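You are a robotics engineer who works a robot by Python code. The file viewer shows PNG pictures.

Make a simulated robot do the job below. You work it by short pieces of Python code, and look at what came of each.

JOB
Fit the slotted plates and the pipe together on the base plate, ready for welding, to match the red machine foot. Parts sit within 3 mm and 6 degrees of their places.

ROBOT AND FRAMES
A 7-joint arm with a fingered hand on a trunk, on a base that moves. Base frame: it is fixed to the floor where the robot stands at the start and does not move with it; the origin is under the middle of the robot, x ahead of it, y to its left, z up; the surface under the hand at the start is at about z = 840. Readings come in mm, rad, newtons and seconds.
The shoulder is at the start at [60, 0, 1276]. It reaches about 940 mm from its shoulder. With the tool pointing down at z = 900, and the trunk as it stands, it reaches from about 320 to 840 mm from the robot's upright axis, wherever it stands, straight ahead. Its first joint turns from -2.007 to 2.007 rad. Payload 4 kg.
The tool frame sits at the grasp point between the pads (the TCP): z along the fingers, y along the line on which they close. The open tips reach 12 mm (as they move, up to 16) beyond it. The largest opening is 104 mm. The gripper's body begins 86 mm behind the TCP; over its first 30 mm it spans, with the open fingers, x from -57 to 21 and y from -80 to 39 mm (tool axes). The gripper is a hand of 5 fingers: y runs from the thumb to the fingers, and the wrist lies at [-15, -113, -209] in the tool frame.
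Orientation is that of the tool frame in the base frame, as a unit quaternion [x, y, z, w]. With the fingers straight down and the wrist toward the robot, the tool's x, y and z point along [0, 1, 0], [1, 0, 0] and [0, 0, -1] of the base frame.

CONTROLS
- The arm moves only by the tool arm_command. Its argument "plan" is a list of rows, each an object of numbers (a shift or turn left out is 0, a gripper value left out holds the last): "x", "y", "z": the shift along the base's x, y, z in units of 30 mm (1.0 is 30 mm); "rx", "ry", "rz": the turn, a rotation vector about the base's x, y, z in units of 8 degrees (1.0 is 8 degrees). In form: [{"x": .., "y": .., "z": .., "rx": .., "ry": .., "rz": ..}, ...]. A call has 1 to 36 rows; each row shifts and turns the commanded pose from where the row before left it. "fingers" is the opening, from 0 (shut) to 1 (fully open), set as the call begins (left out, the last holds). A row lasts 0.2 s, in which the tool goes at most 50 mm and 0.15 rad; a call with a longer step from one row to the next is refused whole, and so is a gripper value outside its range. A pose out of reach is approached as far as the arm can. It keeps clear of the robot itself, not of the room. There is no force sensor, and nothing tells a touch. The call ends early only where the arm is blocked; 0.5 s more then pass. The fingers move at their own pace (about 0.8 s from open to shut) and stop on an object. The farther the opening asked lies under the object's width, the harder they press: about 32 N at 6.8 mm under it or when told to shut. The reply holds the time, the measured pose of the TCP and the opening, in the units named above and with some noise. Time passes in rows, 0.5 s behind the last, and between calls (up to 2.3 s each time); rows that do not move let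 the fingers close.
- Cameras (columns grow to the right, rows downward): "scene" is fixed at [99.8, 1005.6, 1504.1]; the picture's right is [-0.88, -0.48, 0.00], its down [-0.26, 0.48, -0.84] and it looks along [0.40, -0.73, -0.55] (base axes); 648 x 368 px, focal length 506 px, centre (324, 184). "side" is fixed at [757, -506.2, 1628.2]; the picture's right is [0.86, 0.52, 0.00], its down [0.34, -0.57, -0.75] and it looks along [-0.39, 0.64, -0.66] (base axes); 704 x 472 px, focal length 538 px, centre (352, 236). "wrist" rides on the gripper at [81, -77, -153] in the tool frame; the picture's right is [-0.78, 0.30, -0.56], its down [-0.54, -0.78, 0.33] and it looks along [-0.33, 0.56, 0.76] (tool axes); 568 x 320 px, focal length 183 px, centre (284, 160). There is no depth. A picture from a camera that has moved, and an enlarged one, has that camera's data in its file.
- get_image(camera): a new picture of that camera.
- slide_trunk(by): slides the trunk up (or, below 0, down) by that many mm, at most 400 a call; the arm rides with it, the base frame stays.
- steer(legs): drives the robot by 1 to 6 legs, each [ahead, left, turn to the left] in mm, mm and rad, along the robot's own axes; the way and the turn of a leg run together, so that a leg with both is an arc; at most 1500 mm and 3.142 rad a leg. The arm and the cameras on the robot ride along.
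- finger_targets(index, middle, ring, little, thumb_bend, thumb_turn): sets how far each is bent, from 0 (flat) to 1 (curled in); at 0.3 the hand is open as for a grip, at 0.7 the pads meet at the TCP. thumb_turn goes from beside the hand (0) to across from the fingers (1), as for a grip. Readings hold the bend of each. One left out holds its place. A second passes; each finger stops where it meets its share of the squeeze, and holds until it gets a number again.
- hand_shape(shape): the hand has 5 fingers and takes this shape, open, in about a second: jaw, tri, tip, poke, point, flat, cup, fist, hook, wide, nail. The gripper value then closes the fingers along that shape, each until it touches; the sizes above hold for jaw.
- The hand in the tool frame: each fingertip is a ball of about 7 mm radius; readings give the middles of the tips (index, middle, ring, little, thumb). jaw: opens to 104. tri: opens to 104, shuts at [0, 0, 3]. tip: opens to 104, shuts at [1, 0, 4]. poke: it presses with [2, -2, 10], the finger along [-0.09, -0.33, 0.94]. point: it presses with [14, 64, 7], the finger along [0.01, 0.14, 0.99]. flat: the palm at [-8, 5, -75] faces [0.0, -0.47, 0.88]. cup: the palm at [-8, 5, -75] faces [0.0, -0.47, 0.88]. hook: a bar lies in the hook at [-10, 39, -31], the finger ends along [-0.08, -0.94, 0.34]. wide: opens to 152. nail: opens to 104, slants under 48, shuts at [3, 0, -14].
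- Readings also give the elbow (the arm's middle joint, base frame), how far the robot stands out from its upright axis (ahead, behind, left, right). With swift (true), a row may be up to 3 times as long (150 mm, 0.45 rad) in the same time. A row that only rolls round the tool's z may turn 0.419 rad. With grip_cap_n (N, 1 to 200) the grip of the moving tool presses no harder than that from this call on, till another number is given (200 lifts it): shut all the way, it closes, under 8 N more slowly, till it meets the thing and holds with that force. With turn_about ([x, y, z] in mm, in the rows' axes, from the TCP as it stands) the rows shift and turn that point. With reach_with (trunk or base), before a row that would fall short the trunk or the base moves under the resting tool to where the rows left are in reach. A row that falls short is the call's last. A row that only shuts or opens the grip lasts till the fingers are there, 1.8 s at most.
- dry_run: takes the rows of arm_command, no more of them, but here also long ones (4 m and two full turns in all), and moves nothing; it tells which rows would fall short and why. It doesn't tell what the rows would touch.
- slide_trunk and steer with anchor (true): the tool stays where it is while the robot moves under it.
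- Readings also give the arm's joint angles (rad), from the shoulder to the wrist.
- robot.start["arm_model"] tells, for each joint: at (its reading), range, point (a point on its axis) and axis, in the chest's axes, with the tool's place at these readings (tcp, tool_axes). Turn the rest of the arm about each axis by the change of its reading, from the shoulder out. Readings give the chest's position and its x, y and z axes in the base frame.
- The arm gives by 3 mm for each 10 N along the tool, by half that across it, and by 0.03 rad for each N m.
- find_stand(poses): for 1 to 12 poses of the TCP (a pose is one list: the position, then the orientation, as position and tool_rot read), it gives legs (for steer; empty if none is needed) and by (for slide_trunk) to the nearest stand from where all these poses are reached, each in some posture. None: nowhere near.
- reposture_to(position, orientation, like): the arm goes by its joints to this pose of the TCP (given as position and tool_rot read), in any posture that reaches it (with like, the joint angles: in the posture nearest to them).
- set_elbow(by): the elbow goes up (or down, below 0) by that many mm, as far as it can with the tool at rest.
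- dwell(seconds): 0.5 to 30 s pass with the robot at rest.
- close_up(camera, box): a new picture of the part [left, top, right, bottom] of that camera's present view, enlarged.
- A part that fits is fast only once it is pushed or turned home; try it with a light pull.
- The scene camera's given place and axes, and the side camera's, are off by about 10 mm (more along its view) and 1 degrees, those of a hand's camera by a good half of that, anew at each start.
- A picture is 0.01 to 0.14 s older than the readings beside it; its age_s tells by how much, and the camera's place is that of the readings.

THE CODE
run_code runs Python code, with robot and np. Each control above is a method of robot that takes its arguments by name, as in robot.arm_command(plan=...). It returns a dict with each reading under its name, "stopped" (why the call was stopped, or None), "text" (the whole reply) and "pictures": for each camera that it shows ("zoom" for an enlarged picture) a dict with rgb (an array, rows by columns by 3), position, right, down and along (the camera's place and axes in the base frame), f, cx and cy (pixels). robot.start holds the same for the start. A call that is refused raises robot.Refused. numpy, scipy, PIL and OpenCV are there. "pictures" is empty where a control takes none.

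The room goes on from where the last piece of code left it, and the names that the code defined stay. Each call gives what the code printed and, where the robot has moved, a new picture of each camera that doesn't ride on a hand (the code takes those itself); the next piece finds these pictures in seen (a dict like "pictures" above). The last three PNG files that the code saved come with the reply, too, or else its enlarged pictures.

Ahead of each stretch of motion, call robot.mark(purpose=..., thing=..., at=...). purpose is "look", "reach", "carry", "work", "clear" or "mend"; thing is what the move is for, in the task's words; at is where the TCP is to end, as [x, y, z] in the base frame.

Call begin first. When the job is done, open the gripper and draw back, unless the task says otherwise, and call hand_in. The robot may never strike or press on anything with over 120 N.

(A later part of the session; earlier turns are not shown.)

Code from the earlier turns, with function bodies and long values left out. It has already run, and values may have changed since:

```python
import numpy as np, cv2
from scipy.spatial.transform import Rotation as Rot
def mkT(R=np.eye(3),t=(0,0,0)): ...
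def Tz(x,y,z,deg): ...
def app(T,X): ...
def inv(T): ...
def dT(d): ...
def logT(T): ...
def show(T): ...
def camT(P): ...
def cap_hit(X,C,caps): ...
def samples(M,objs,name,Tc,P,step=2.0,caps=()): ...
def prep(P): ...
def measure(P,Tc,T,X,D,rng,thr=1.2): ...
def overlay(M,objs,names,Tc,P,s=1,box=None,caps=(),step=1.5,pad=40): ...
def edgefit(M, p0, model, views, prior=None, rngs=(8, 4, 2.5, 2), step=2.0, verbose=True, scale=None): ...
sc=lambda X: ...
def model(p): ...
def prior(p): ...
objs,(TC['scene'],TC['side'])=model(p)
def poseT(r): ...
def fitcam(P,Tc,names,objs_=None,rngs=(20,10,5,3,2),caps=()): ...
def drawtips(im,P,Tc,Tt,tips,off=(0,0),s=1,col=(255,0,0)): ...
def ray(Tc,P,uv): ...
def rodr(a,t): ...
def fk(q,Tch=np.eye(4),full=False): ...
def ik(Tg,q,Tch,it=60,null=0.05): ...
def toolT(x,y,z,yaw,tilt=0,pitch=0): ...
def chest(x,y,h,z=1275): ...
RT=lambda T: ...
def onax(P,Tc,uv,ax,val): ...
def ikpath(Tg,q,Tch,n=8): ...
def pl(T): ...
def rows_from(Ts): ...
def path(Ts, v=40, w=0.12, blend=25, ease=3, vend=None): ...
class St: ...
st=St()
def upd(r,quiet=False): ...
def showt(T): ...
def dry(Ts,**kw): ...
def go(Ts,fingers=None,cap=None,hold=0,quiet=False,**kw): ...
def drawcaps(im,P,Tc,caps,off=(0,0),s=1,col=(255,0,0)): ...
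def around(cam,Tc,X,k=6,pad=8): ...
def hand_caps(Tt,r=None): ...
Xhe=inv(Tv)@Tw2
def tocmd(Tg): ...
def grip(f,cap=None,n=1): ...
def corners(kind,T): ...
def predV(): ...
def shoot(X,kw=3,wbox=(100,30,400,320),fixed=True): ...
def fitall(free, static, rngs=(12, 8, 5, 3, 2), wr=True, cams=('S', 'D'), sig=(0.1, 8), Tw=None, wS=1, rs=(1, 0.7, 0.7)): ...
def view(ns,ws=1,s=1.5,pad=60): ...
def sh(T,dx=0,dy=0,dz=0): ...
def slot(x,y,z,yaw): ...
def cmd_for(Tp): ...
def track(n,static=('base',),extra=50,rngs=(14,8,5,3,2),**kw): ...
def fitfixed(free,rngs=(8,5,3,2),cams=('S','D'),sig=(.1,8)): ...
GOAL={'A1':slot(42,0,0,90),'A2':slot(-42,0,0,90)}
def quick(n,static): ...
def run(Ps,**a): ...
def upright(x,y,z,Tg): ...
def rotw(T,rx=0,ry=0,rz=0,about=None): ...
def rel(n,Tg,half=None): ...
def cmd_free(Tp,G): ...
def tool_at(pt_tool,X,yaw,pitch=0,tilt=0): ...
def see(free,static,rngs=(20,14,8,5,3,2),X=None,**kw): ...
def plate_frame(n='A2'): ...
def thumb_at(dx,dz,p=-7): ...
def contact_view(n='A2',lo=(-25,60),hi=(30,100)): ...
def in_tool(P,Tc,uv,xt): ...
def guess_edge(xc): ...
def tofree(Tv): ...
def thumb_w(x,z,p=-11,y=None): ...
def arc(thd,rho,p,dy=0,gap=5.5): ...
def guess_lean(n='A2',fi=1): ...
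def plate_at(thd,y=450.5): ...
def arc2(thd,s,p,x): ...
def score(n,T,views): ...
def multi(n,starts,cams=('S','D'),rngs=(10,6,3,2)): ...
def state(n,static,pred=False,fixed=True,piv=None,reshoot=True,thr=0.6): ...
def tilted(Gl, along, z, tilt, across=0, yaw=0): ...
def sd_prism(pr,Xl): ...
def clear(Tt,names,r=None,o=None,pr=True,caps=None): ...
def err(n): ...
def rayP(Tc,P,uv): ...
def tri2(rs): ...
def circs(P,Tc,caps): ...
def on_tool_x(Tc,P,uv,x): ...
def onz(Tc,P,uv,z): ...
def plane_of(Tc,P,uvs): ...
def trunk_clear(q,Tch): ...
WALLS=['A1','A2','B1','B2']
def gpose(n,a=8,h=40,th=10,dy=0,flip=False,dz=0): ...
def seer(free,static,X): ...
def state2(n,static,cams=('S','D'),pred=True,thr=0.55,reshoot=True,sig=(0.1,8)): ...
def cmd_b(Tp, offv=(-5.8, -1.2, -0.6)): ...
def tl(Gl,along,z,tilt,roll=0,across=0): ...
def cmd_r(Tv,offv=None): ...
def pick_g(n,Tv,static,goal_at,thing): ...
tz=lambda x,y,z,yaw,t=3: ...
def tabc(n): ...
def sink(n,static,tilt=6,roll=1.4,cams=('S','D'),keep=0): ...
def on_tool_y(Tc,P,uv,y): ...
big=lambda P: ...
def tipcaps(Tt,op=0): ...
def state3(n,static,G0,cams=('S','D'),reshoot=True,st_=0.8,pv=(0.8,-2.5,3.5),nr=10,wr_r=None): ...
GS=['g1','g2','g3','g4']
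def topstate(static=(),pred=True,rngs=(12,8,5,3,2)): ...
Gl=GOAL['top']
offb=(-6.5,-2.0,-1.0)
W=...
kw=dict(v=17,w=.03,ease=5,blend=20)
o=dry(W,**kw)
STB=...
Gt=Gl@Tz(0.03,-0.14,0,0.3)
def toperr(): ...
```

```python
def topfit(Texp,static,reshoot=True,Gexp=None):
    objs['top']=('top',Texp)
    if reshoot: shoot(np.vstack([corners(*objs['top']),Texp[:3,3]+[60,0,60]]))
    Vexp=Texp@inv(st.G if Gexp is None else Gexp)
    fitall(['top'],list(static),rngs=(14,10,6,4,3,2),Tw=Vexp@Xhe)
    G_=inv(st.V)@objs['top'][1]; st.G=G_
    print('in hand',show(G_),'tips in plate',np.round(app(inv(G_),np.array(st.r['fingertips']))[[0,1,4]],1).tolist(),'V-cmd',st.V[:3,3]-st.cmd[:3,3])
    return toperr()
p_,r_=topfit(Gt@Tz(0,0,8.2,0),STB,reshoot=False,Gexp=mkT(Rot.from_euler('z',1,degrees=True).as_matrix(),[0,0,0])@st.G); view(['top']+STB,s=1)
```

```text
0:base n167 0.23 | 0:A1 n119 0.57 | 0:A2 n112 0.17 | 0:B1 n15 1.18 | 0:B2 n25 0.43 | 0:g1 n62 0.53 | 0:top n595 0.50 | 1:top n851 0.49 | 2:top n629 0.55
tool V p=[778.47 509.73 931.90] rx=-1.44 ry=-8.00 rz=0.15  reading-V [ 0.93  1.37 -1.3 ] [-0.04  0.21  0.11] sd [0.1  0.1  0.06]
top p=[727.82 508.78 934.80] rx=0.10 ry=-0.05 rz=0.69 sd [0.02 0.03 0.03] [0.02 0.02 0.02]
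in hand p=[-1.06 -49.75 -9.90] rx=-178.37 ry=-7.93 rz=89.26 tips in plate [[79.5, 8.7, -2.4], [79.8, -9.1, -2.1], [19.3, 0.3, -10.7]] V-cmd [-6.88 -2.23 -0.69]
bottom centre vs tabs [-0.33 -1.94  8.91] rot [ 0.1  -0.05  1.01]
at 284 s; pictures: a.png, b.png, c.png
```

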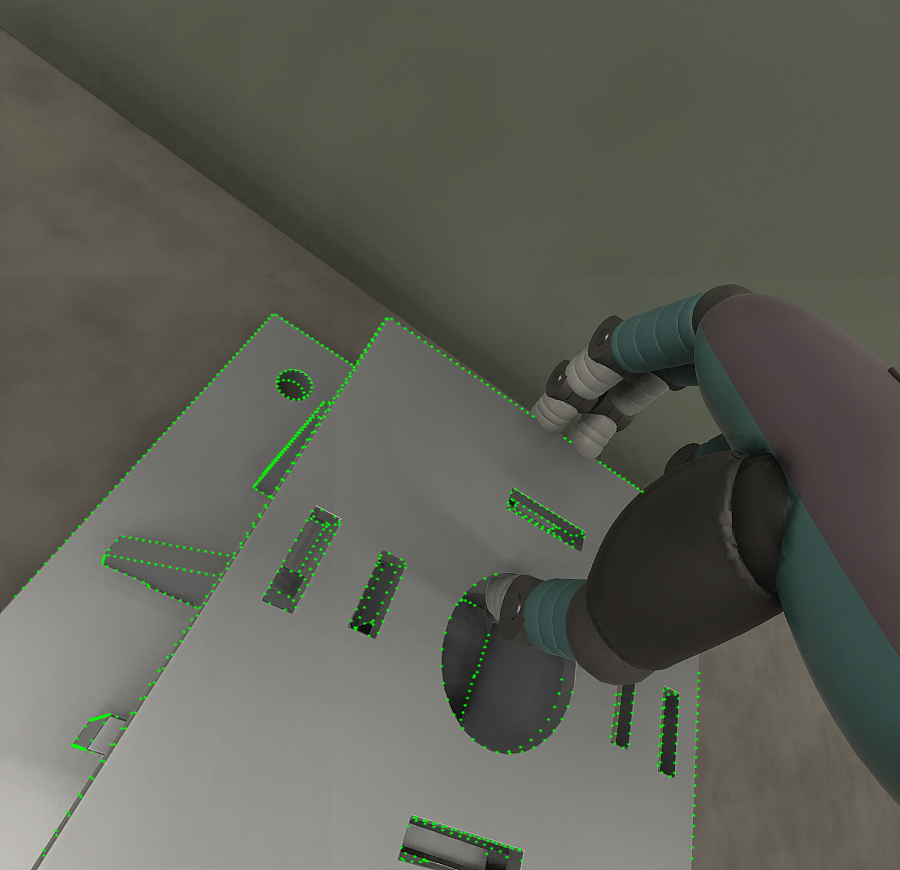

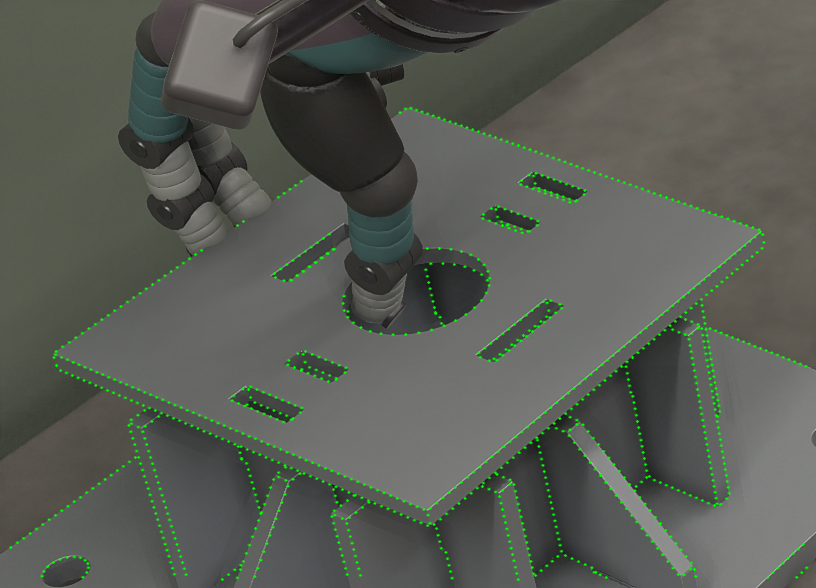

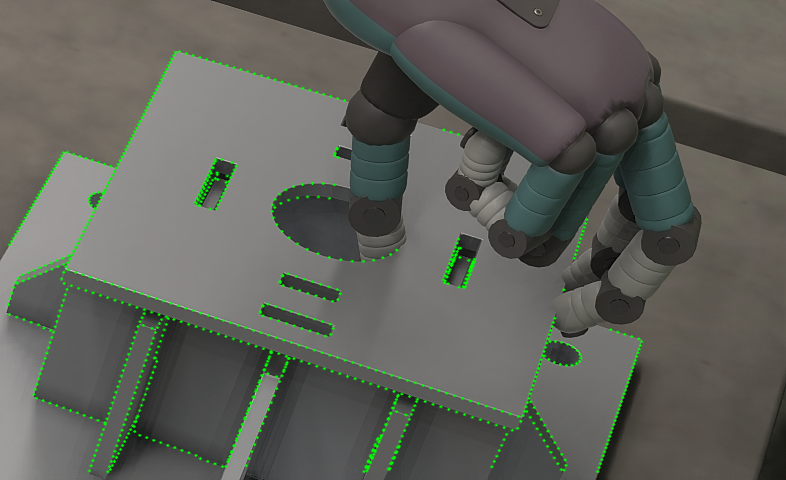

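```python
Tx=Gt@Tz(-0.05,-0.25,7.5,0.1)
go([cmd_for(Tx)],v=1.5,w=.02,ease=1)
p_,r_=topfit(Tx,STB)
if np.abs(p_[:2]).max()<0.45 and abs(r_[2])<0.35:
    Tx=Gt@Tz(0.5*p_[0],0.5*p_[1],3.0,0.5*r_[2])
    go([cmd_for(Tx)],v=2,w=.02,ease=1)
    p_,r_=topfit(Tx,STB)
view(['top']+STB,s=1)
```

```text
t=284.7 stopped: None | TCP p=[779.60 510.80 929.10] rx=-1.36 ry=-8.03 rz=-0.31 | grip 40.0 bend [0.53, 0.53, 1.0, 1.0, 0.55, 1.0]
   tips [[8.7, 28.6, 3.2], [-9.1, 29.1, 3.5], [-25.6, -4.2, -65.7], [-36.6, -5.8, -69.6], [-0.2, -32.1, 3.4]] 
   q [-0.113, 1.264, 0.642, 1.499, 0.983, -0.824, -1.079] trunk [-856.0, 134.0] base [162.8, 241.3, -0.003]
   2 rows; measured-commanded [-6.05 -2.04 -2.04] [ 0.25 -0.03  0.11]
0:base n164 0.22 | 0:A1 n119 0.32 | 0:A2 n109 0.30 | 0:B1 n14 0.47 | 0:B2 n24 0.43 | 0:g1 n56 0.61 | 0:g3 n4 0.44 | 0:top n605 0.48 | 1:top n848 0.46 | 2:top n630 0.52
tool V p=[778.22 510.02 930.17] rx=-1.24 ry=-8.00 rz=-0.30  reading-V [ 1.38  0.78 -1.07] [-0.11 -0.03 -0.02] sd [0.1  0.11 0.06]
top p=[727.57 509.40 933.02] rx=0.15 ry=-0.07 rz=0.31 sd [0.02 0.03 0.03] [0.02 0.02 0.02]
in hand p=[-1.10 -49.75 -9.85] rx=-178.51 ry=-7.91 rz=89.21 tips in plate [[79.5, 8.7, -2.3], [79.8, -9.1, -2.1], [19.3, 0.4, -10.7]] V-cmd [-7.43 -2.82 -0.98]
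bottom centre vs tabs [-0.58 -1.31  7.12] rot [ 0.15 -0.07  0.63]
at 285 s; pictures: scene, side, a.png, b.png, c.png
```

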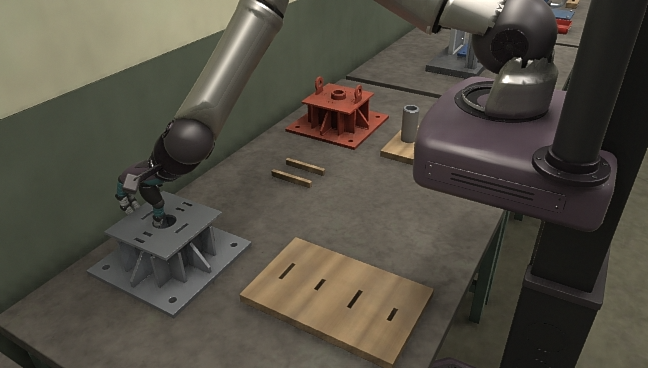

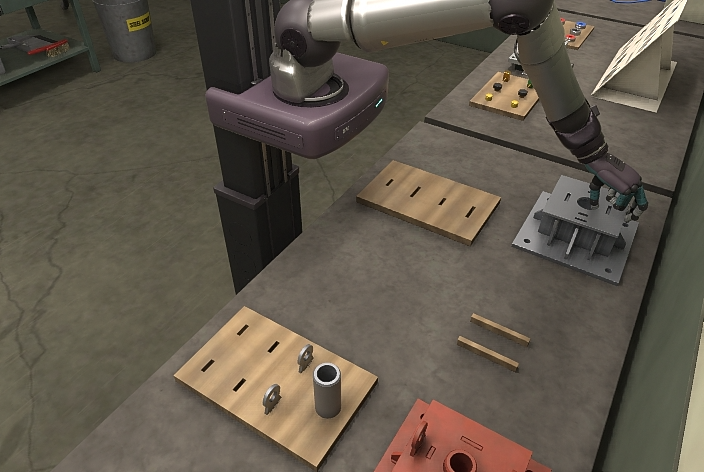

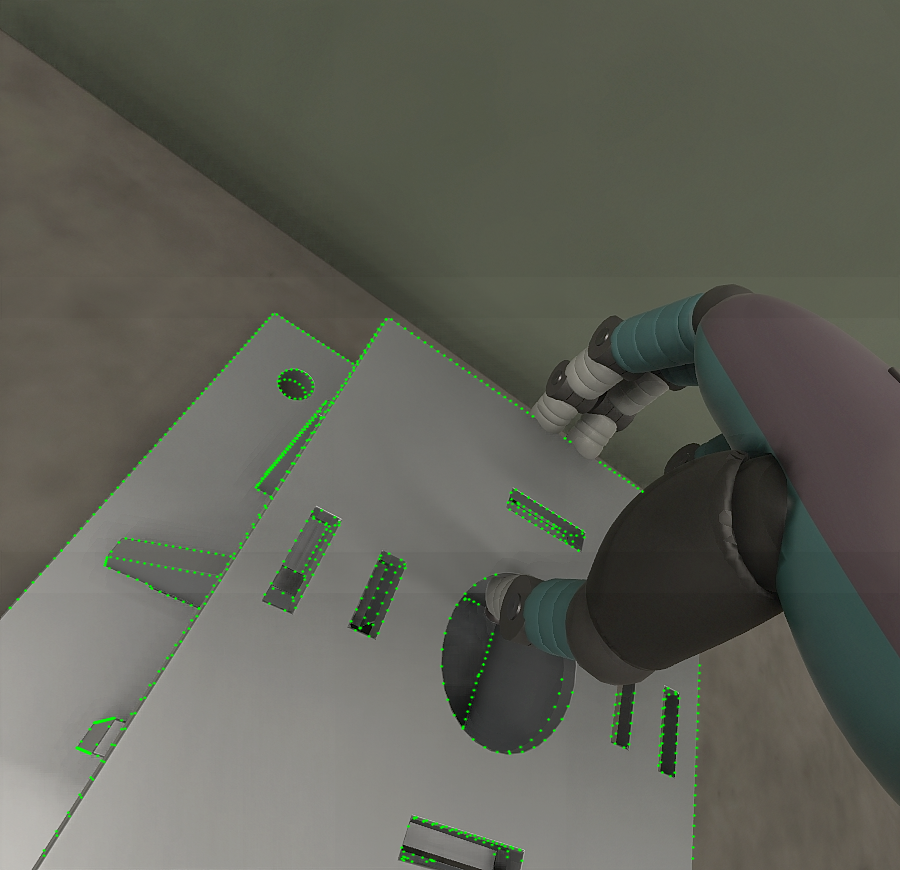

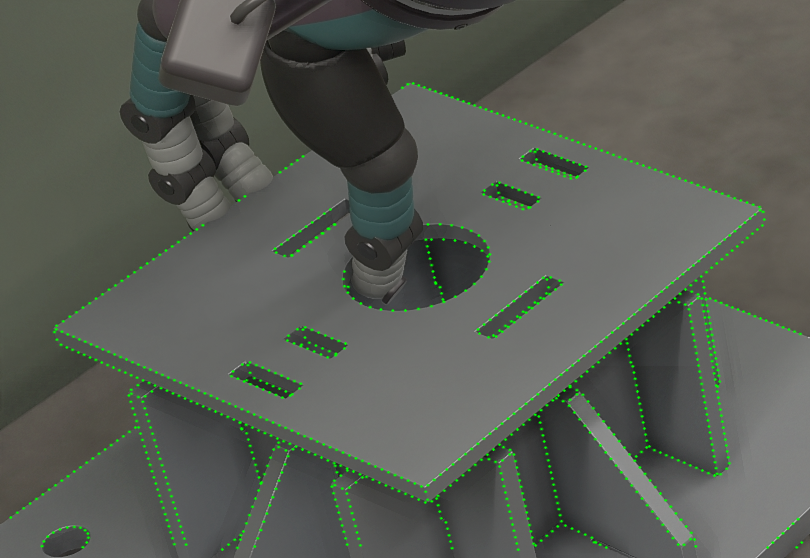

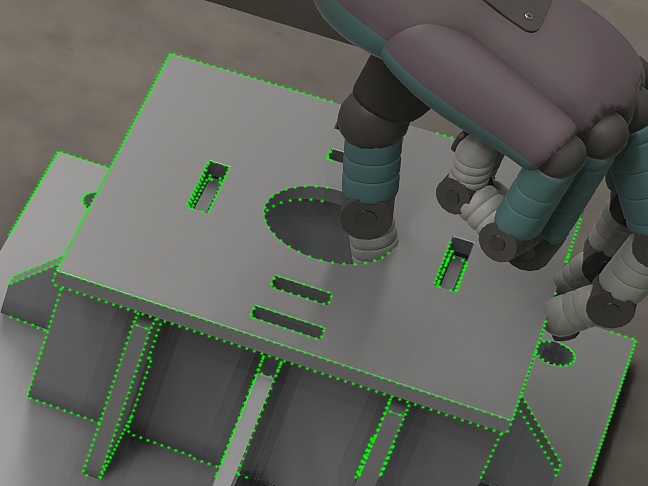

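```python
Tx=Gt@Tz(0,-0.1,7.2,0.05)
go([cmd_for(Tx)],v=1.5,w=.02,ease=1,hold=2)
p_,r_=topfit(Tx,STB)
if np.abs(p_[:2]).max()<0.45 and abs(r_[2])<0.35:
    Tx=Gt@Tz(0.5*p_[0],0.5*p_[1],3.0,0.5*r_[2])
    go([cmd_for(Tx)],v=2,w=.02,ease=1)
    p_,r_=topfit(Tx,STB)
view(['top']+STB,s=1)
```

```text
t=285.5 stopped: None | TCP p=[781.00 512.30 930.40] rx=-1.71 ry=-7.97 rz=-1.18 | grip 40.2 bend [0.53, 0.53, 1.0, 1.0, 0.55, 1.0]
   tips [[8.7, 28.6, 3.2], [-9.1, 29.1, 3.5], [-25.6, -4.2, -65.7], [-36.6, -5.8, -69.6], [1.1, -31.6, 3.7]] 
   q [-0.124, 1.264, 0.642, 1.487, 1.009, -0.838, -1.087] trunk [-856.0, 134.0] base [162.8, 241.3, -0.003]
   4 rows; measured-commanded [-5.25 -1.25 -0.75] [ 0.06 -0.04 -0.23]
0:base n160 0.22 | 0:A1 n96 0.46 | 0:A2 n34 0.30 | 0:B1 n25 0.62 | 0:B2 n8 0.54 | 0:g1 n46 0.58 | 0:top n592 0.38 | 1:top n853 0.44 | 2:top n631 0.51
tool V p=[778.91 510.91 930.23] rx=-1.67 ry=-7.96 rz=-1.17  reading-V [2.09 1.39 0.17] [-0.03 -0.01 -0.02] sd [0.1  0.12 0.06]
top p=[728.16 512.98 932.96] rx=-0.39 ry=-0.19 rz=-1.94 sd [0.02 0.03 0.03] [0.02 0.02 0.02]
in hand p=[0.75 -49.91 -9.76] rx=-178.81 ry=-7.78 rz=90.55 tips in plate [[79.5, 8.7, -2.4], [80.2, -9.1, -2.2], [20.0, 0.3, -10.9]] V-cmd [-7.34 -2.64 -0.93]
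bottom centre vs tabs [-0.    2.21  7.06] rot [-0.39 -0.19 -1.62]
at 286 s; pictures: scene, side, a.png, b.png, c.png
```

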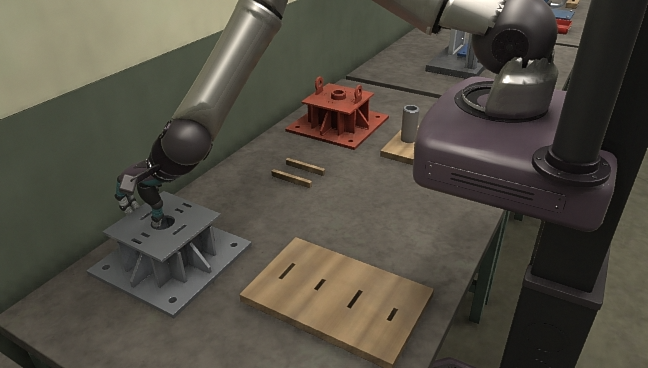

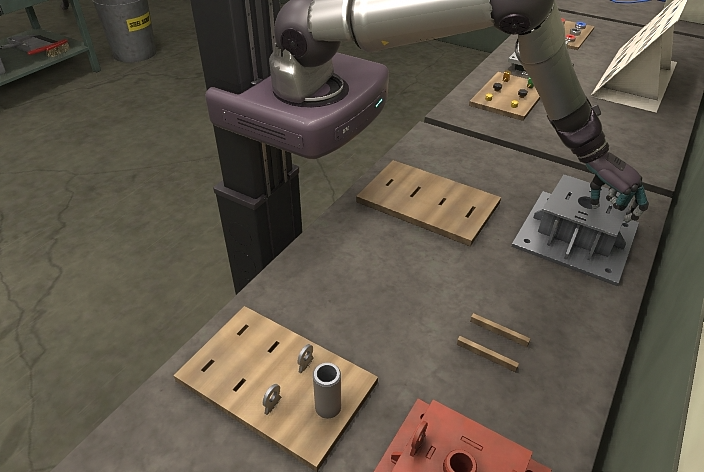

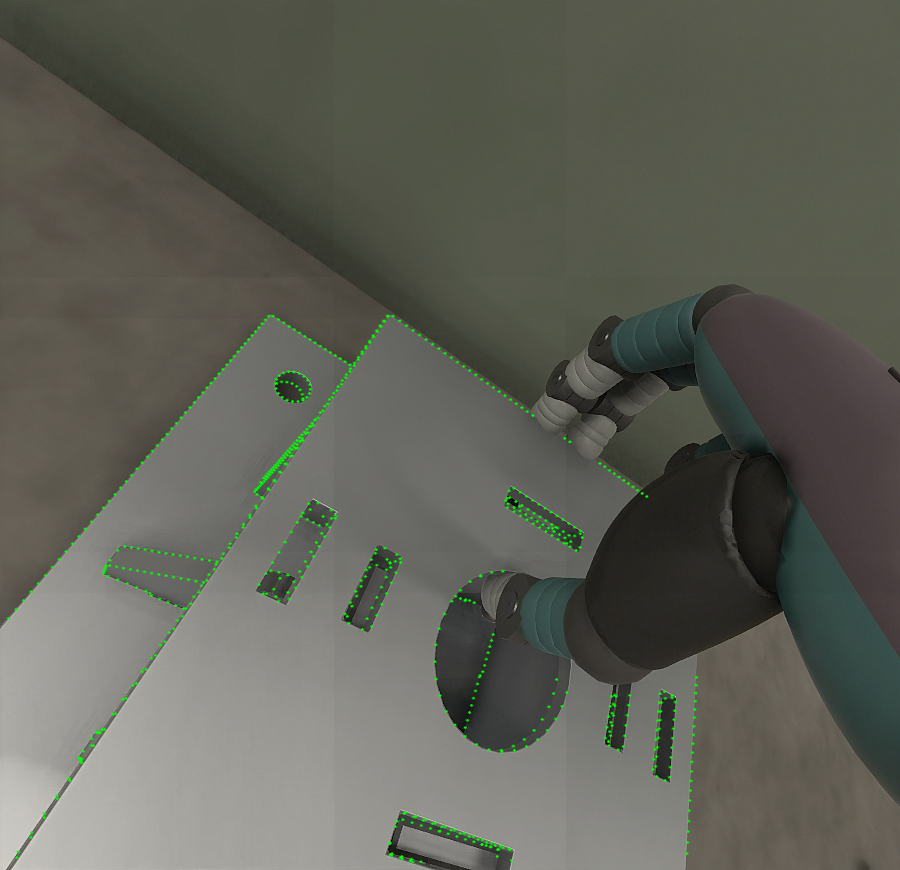

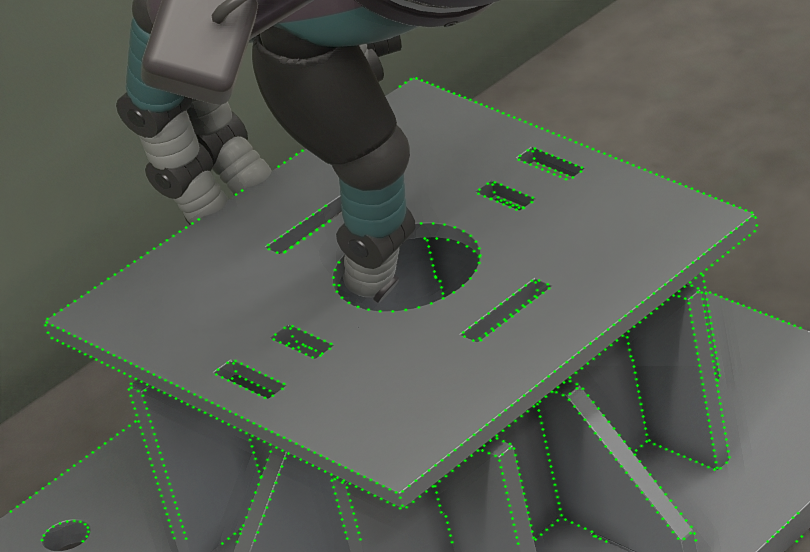

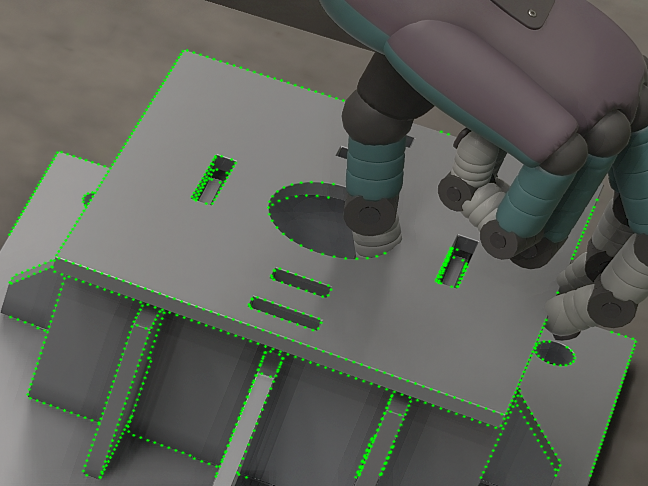

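```python
def glide(T,n=5,hold=1):
    d=logT(inv(st.cmd)@T); s=[0.5-0.5*np.cos(np.pi*i/n) for i in range(n+1)]
    Ps=[st.cmd@dT(d*t) for t in s]; Ps[-1]=T; return run(Ps+[T]*hold)
Tx=Gt@Tz(0,0.25,7.1,-0.2)
glide(cmd_for(Tx),5)
p_,r_=topfit(Tx,STB)
if np.abs(p_[:2]).max()<0.45 and abs(r_[2])<0.4:
    Tx=Gt@Tz(0.6*p_[0],0.6*p_[1],3.0,0.6*r_[2])
    glide(cmd_for(Tx),5,0)
    p_,r_=topfit(Tx,STB)
view(['top']+STB,s=1)
```

```text
t=286.9 stopped: None | TCP p=[781.60 510.70 930.40] rx=-1.40 ry=-7.86 rz=0.34 | grip 40.1 bend [0.53, 0.53, 1.0, 1.0, 0.55, 1.0]
   tips [[8.7, 28.6, 3.2], [-9.1, 29.1, 3.5], [-25.6, -4.2, -65.7], [-36.6, -5.8, -69.6], [0.3, -31.3, 2.9]] 
   q [-0.112, 1.262, 0.641, 1.494, 0.983, -0.813, -1.087] trunk [-856.0, 134.0] base [162.8, 241.3, -0.003]
   6 rows; measured-commanded [-4.69 -2.12 -0.62]
0:base n166 0.19 | 0:A1 n123 0.44 | 0:A2 n103 0.19 | 0:B1 n11 0.32 | 0:B2 n23 1.37 | 0:g1 n55 0.31 | 0:top n590 0.41 | 1:top n852 0.47 | 2:top n612 0.47
tool V p=[779.32 510.56 929.72] rx=-1.24 ry=-8.01 rz=0.12  reading-V [2.28 0.14 0.68] [-0.16  0.15  0.2 ] sd [0.1  0.11 0.06]
top p=[728.58 510.28 932.40] rx=0.07 ry=-0.21 rz=0.18 sd [0.02 0.03 0.03] [0.02 0.02 0.02]
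in hand p=[-0.39 -49.87 -9.72] rx=-178.67 ry=-7.79 rz=89.76 tips in plate [[79.5, 8.7, -2.4], [80.0, -9.1, -2.2], [20.1, 0.4, -10.0]] V-cmd [-6.97 -2.27 -1.3 ]
bottom centre vs tabs [ 0.44 -0.44  6.5 ] rot [ 0.07 -0.21  0.5 ]
at 287 s; pictures: scene, side, a.png, b.png, c.png
```

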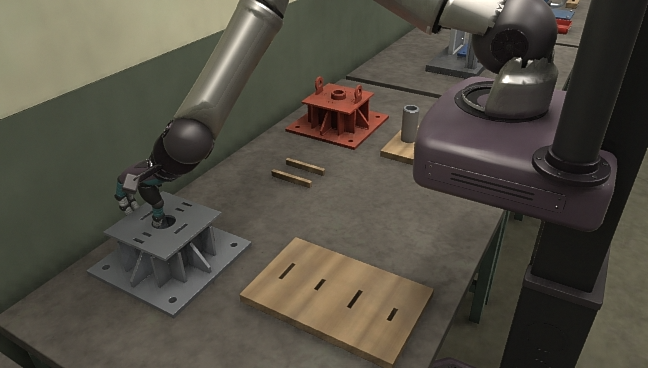

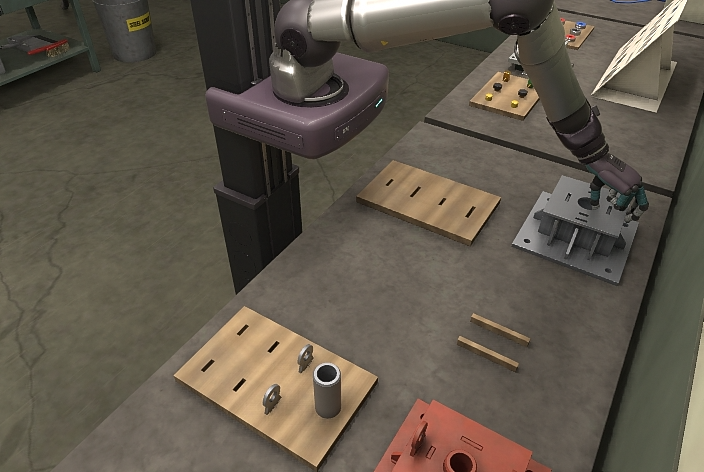

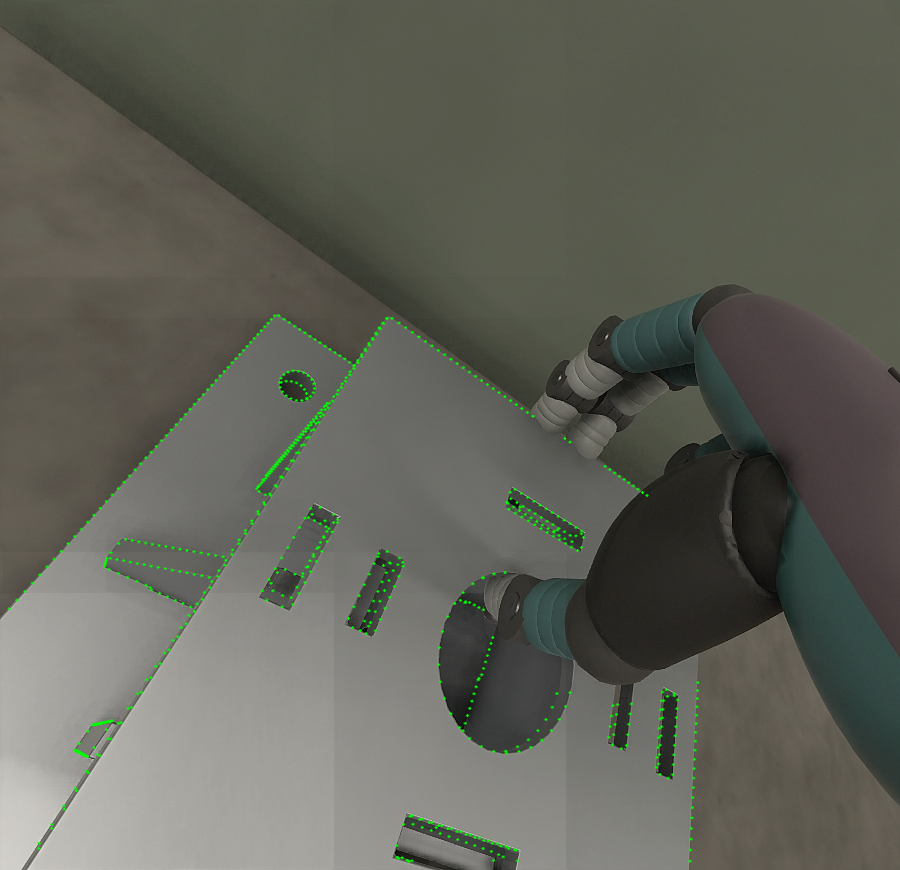

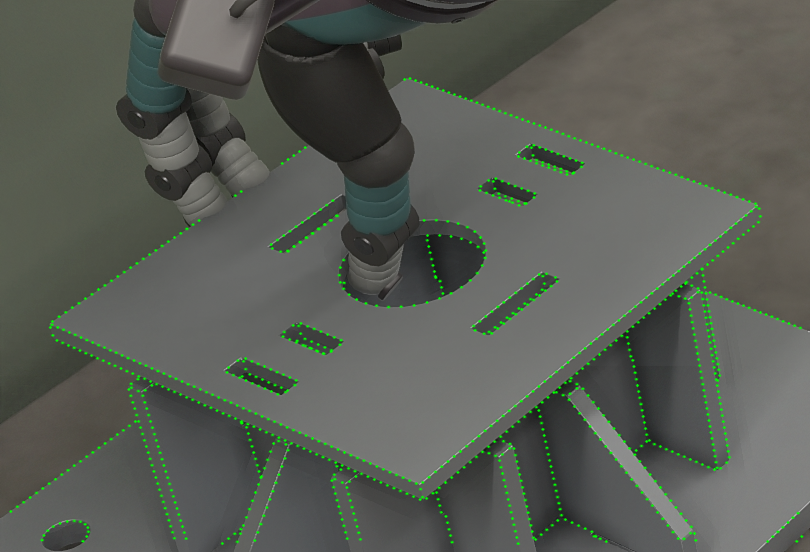

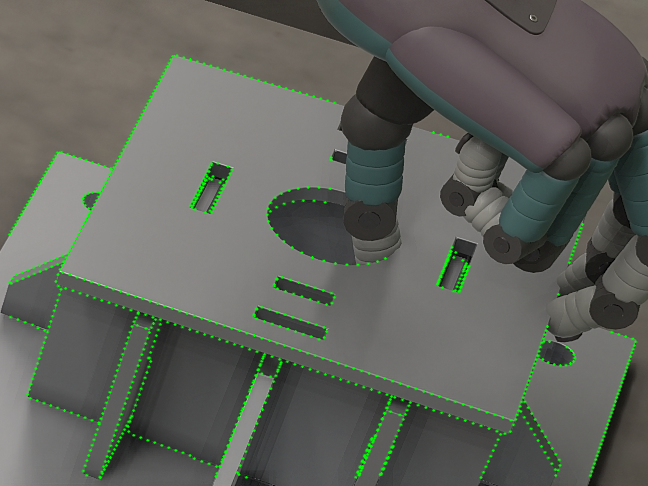

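```python
T1=cmd_for(Gt@Tz(0.0,-0.05,6.4,0.1)); T2=cmd_for(Gt@Tz(0.0,-0.05,3.6,0.1))
run([st.cmd,st.cmd@dT(0.5*logT(inv(st.cmd)@T1)),T1,sh(T1,dz=-0.6),sh(T1,dz=-1.6),T2])
p_,r_=topfit(Gt@Tz(0,0,4.5,0),STB); view(['top']+STB,s=1)
```

```text
t=288.2 stopped: None | TCP p=[782.90 512.00 928.60] rx=-1.31 ry=-7.45 rz=0.25 | grip 40.1 bend [0.53, 0.53, 1.0, 1.0, 0.55, 1.0]
   tips [[8.7, 28.6, 3.2], [-9.1, 29.1, 3.5], [-25.6, -4.2, -65.7], [-36.6, -5.8, -69.6], [0.3, -31.3, 2.9]] 
   q [-0.113, 1.265, 0.639, 1.489, 0.993, -0.808, -1.098] trunk [-856.0, 134.0] base [162.8, 241.3, -0.003]
   5 rows; measured-commanded [-2.96 -0.86  0.68]
0:base n163 0.19 | 0:A1 n121 0.41 | 0:A2 n108 0.31 | 0:B1 n13 0.27 | 0:B2 n14 1.58 | 0:g1 n56 0.47 | 0:top n581 0.41 | 1:top n846 0.47 | 2:top n609 0.53
tool V p=[779.47 510.57 928.17] rx=-1.33 ry=-7.56 rz=0.22  reading-V [3.43 1.43 0.43] [0.02 0.1  0.03] sd [0.11 0.11 0.06]
top p=[728.77 510.41 931.36] rx=-0.52 ry=0.29 rz=0.16 sd [0.02 0.03 0.03] [0.02 0.02 0.02]
in hand p=[-0.19 -49.84 -9.82] rx=-179.19 ry=-7.85 rz=89.89 tips in plate [[79.5, 8.7, -2.3], [80.0, -9.1, -2.3], [20.1, 0.3, -10.1]] V-cmd [-6.39 -2.29  0.25]
bottom centre vs tabs [ 0.57 -0.37  5.46] rot [-0.53  0.29  0.48]
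at 288 s; pictures: scene, side, a.png, b.png, c.png
```

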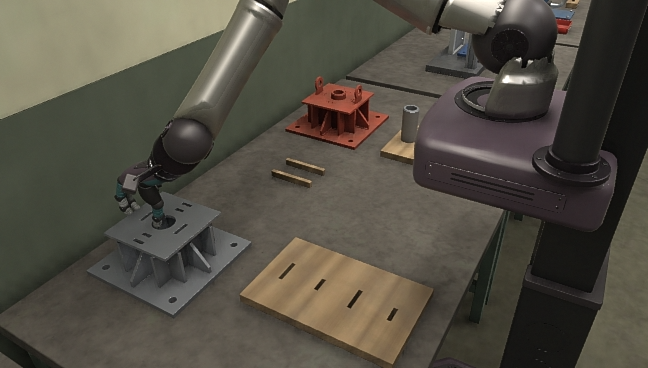

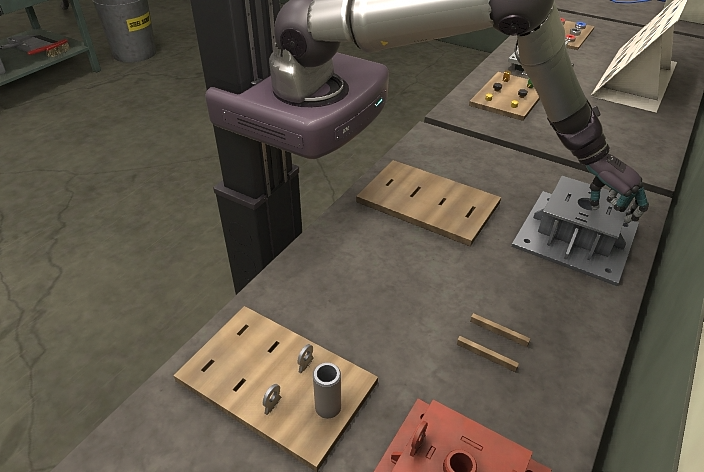

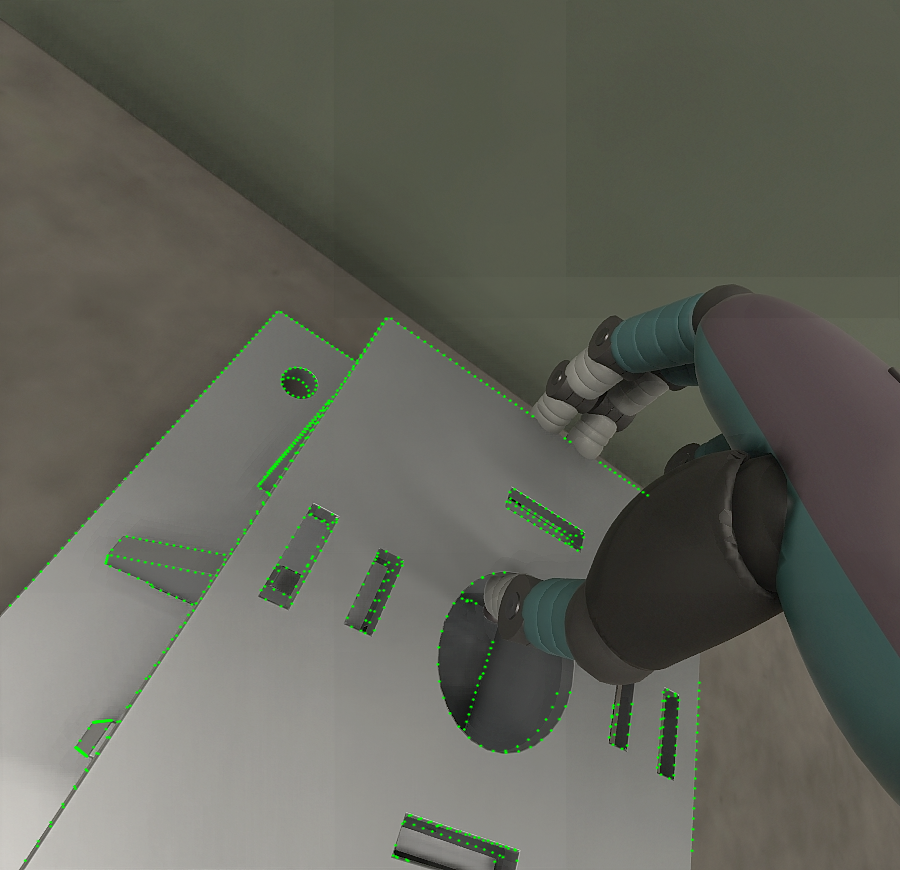

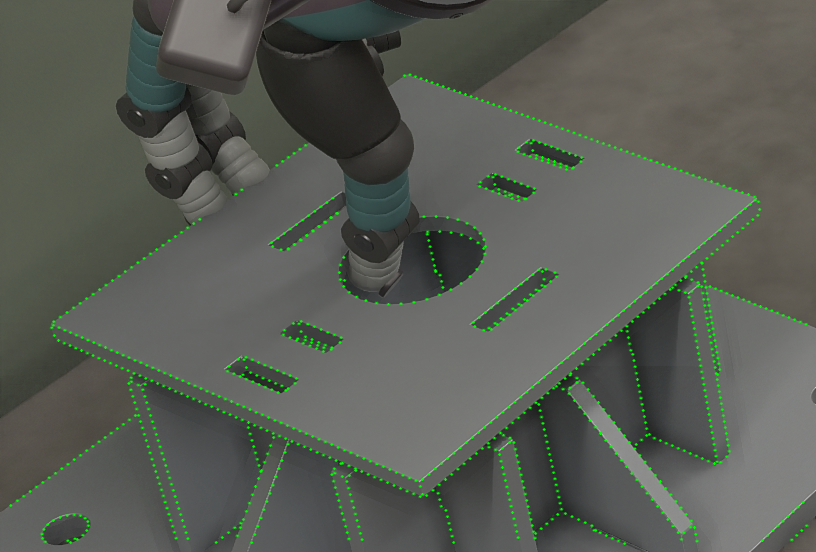

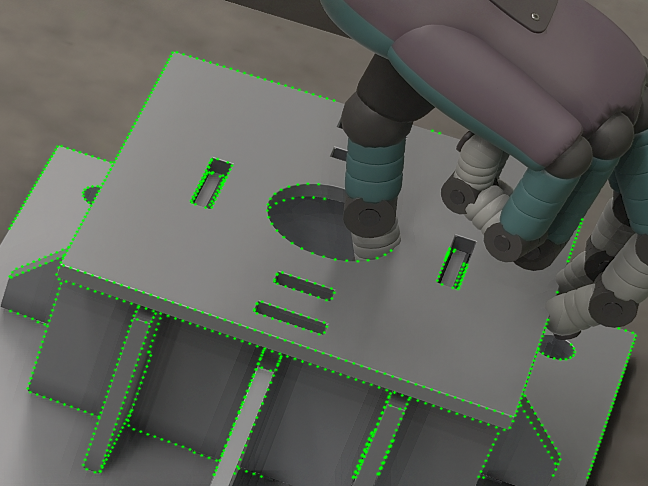

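```python
c=objs['top'][1][:3,3]+(st.cmd[:3,3]-st.V[:3,3])
glide(sh(rotw(st.cmd,rz=-0.6,about=c),dx=-1.2,dy=0.3,dz=0.3),3,1)
p_,r_=topfit(Gt@Tz(0,0,4.5,0),STB); view(['top']+STB,s=1)
```

```text
t=289.1 stopped: None | TCP p=[780.10 510.90 929.10] rx=-1.21 ry=-7.54 rz=-0.16 | grip 40.1 bend [0.53, 0.53, 1.0, 1.0, 0.55, 1.0]
   tips [[8.7, 28.6, 3.2], [-9.1, 29.1, 3.5], [-25.6, -4.2, -65.7], [-36.6, -5.8, -69.6], [0.3, -31.3, 2.9]] 
   q [-0.113, 1.265, 0.639, 1.492, 0.993, -0.815, -1.087] trunk [-856.0, 134.0] base [162.8, 241.3, -0.003]
   4 rows; measured-commanded [-4.56 -1.73  0.88]
0:base n166 0.25 | 0:A1 n115 0.22 | 0:A2 n101 0.30 | 0:B1 n9 0.30 | 0:B2 n20 1.64 | 0:g1 n54 0.52 | 0:g3 n9 0.47 | 0:top n596 0.41 | 1:top n854 0.43 | 2:top n611 0.52
tool V p=[778.36 510.35 927.58] rx=-1.21 ry=-7.59 rz=-0.30  reading-V [1.74 0.55 1.52] [0.   0.04 0.14] sd [0.1  0.11 0.06]
top p=[727.70 510.45 930.51] rx=0.17 ry=0.05 rz=-0.24 sd [0.02 0.03 0.03] [0.02 0.02 0.02]
in hand p=[-0.37 -49.83 -9.59] rx=-178.60 ry=-7.63 rz=89.78 tips in plate [[79.5, 8.7, -2.5], [79.9, -9.1, -2.3], [20.0, 0.4, -9.9]] V-cmd [-6.3  -2.28 -0.64]
bottom centre vs tabs [-0.47 -0.26  4.62] rot [0.17 0.05 0.08]
at 289 s; pictures: scene, side, a.png, b.png, c.png
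```

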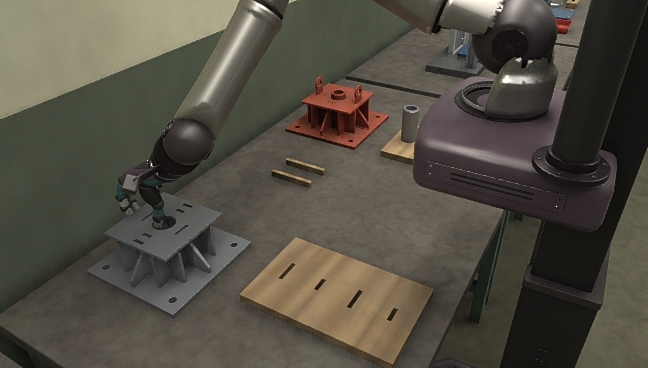

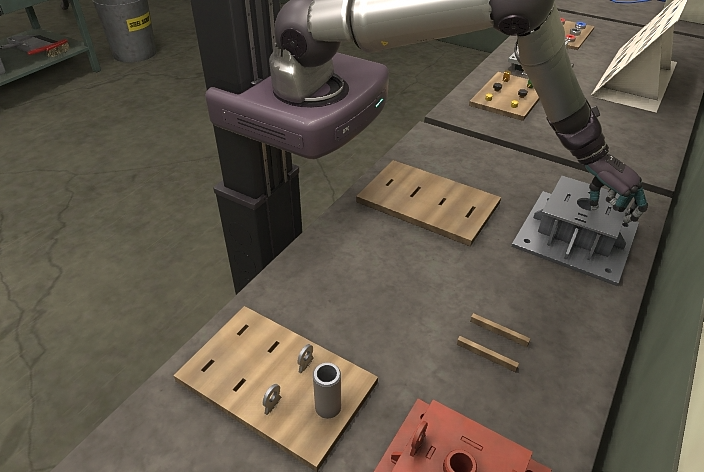

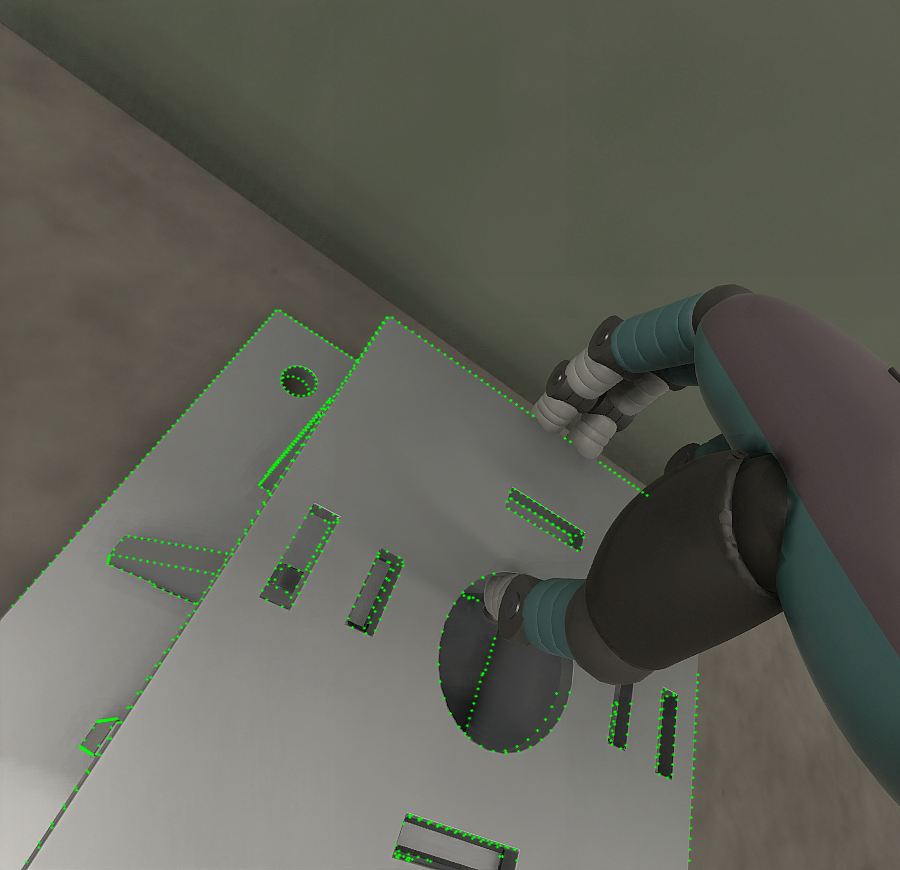

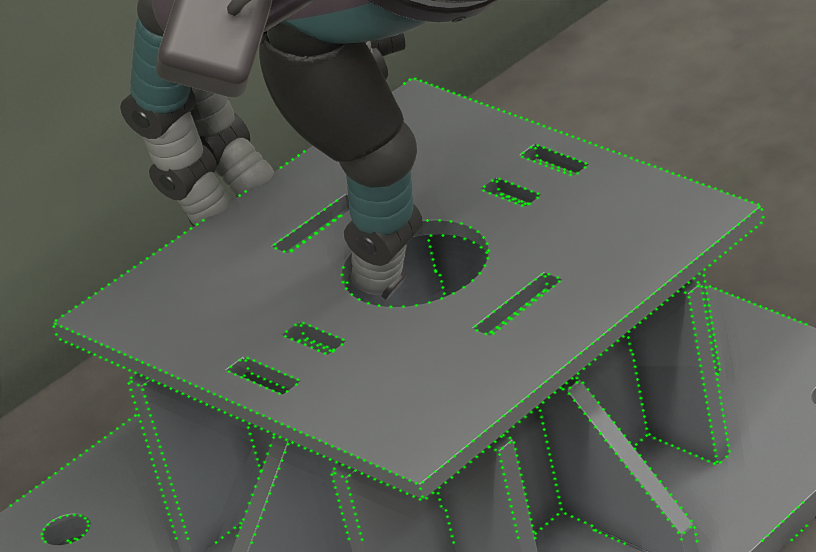

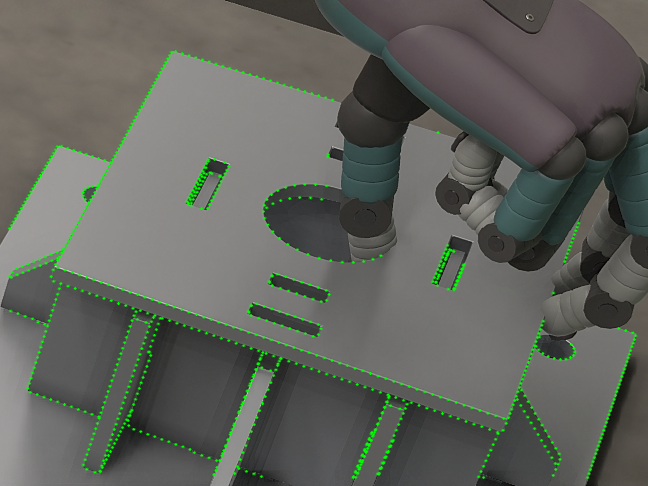

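```python
glide(sh(st.cmd,dx=0.2,dy=0.2,dz=-5.8),4,0)
p_,r_=topfit(Gt@Tz(0,0,0.5,0),STB); rel('top',GOAL['top']); view(['top']+STB,s=1)
```

```text
t=290.1 stopped: None | TCP p=[780.10 510.50 923.90] rx=-1.49 ry=-7.39 rz=-0.80 | grip 40.1 bend [0.53, 0.53, 1.0, 1.0, 0.55, 1.0]
   tips [[8.7, 28.6, 3.2], [-9.1, 29.1, 3.5], [-25.6, -4.2, -65.7], [-36.6, -5.8, -69.6], [0.3, -31.3, 2.9]] 
   q [-0.122, 1.276, 0.635, 1.482, 0.997, -0.82, -1.086] trunk [-856.0, 134.0] base [162.8, 241.3, -0.003]
   4 rows; measured-commanded [-4.76 -2.33  1.48]
0:base n170 0.35 | 0:A1 n119 0.51 | 0:A2 n93 0.26 | 0:B1 n19 1.41 | 0:B2 n16 1.02 | 0:g1 n53 0.49 | 0:g3 n13 0.91 | 0:top n555 0.44 | 1:top n816 0.40 | 2:top n620 0.42
tool V p=[778.18 510.44 923.75] rx=-1.49 ry=-7.53 rz=-0.60  reading-V [1.92 0.06 0.15] [-0.    0.14 -0.2 ] sd [0.11 0.12 0.06]
top p=[727.61 510.55 926.76] rx=0.27 ry=0.06 rz=-0.35 sd [0.02 0.03 0.03] [0.02 0.02 0.02]
in hand p=[-0.66 -49.74 -9.59] rx=-178.19 ry=-7.58 rz=89.55 tips in plate [[79.4, 8.7, -2.6], [79.8, -9.1, -2.3], [19.9, 0.5, -10.0]] V-cmd [-6.68 -2.39  1.33]
bottom centre vs tabs [-0.56 -0.15  0.86] rot [ 0.27  0.06 -0.03]
top vs place: dpos [-0.52 -0.32  0.86] drot [0.27 0.06 0.27] | tab corners (along, across, height) [-0.54 -0.28 -8.54] [-0.54 -0.28 -8.54]
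at 290 s; pictures: scene, side, a.png, b.png, c.png
```

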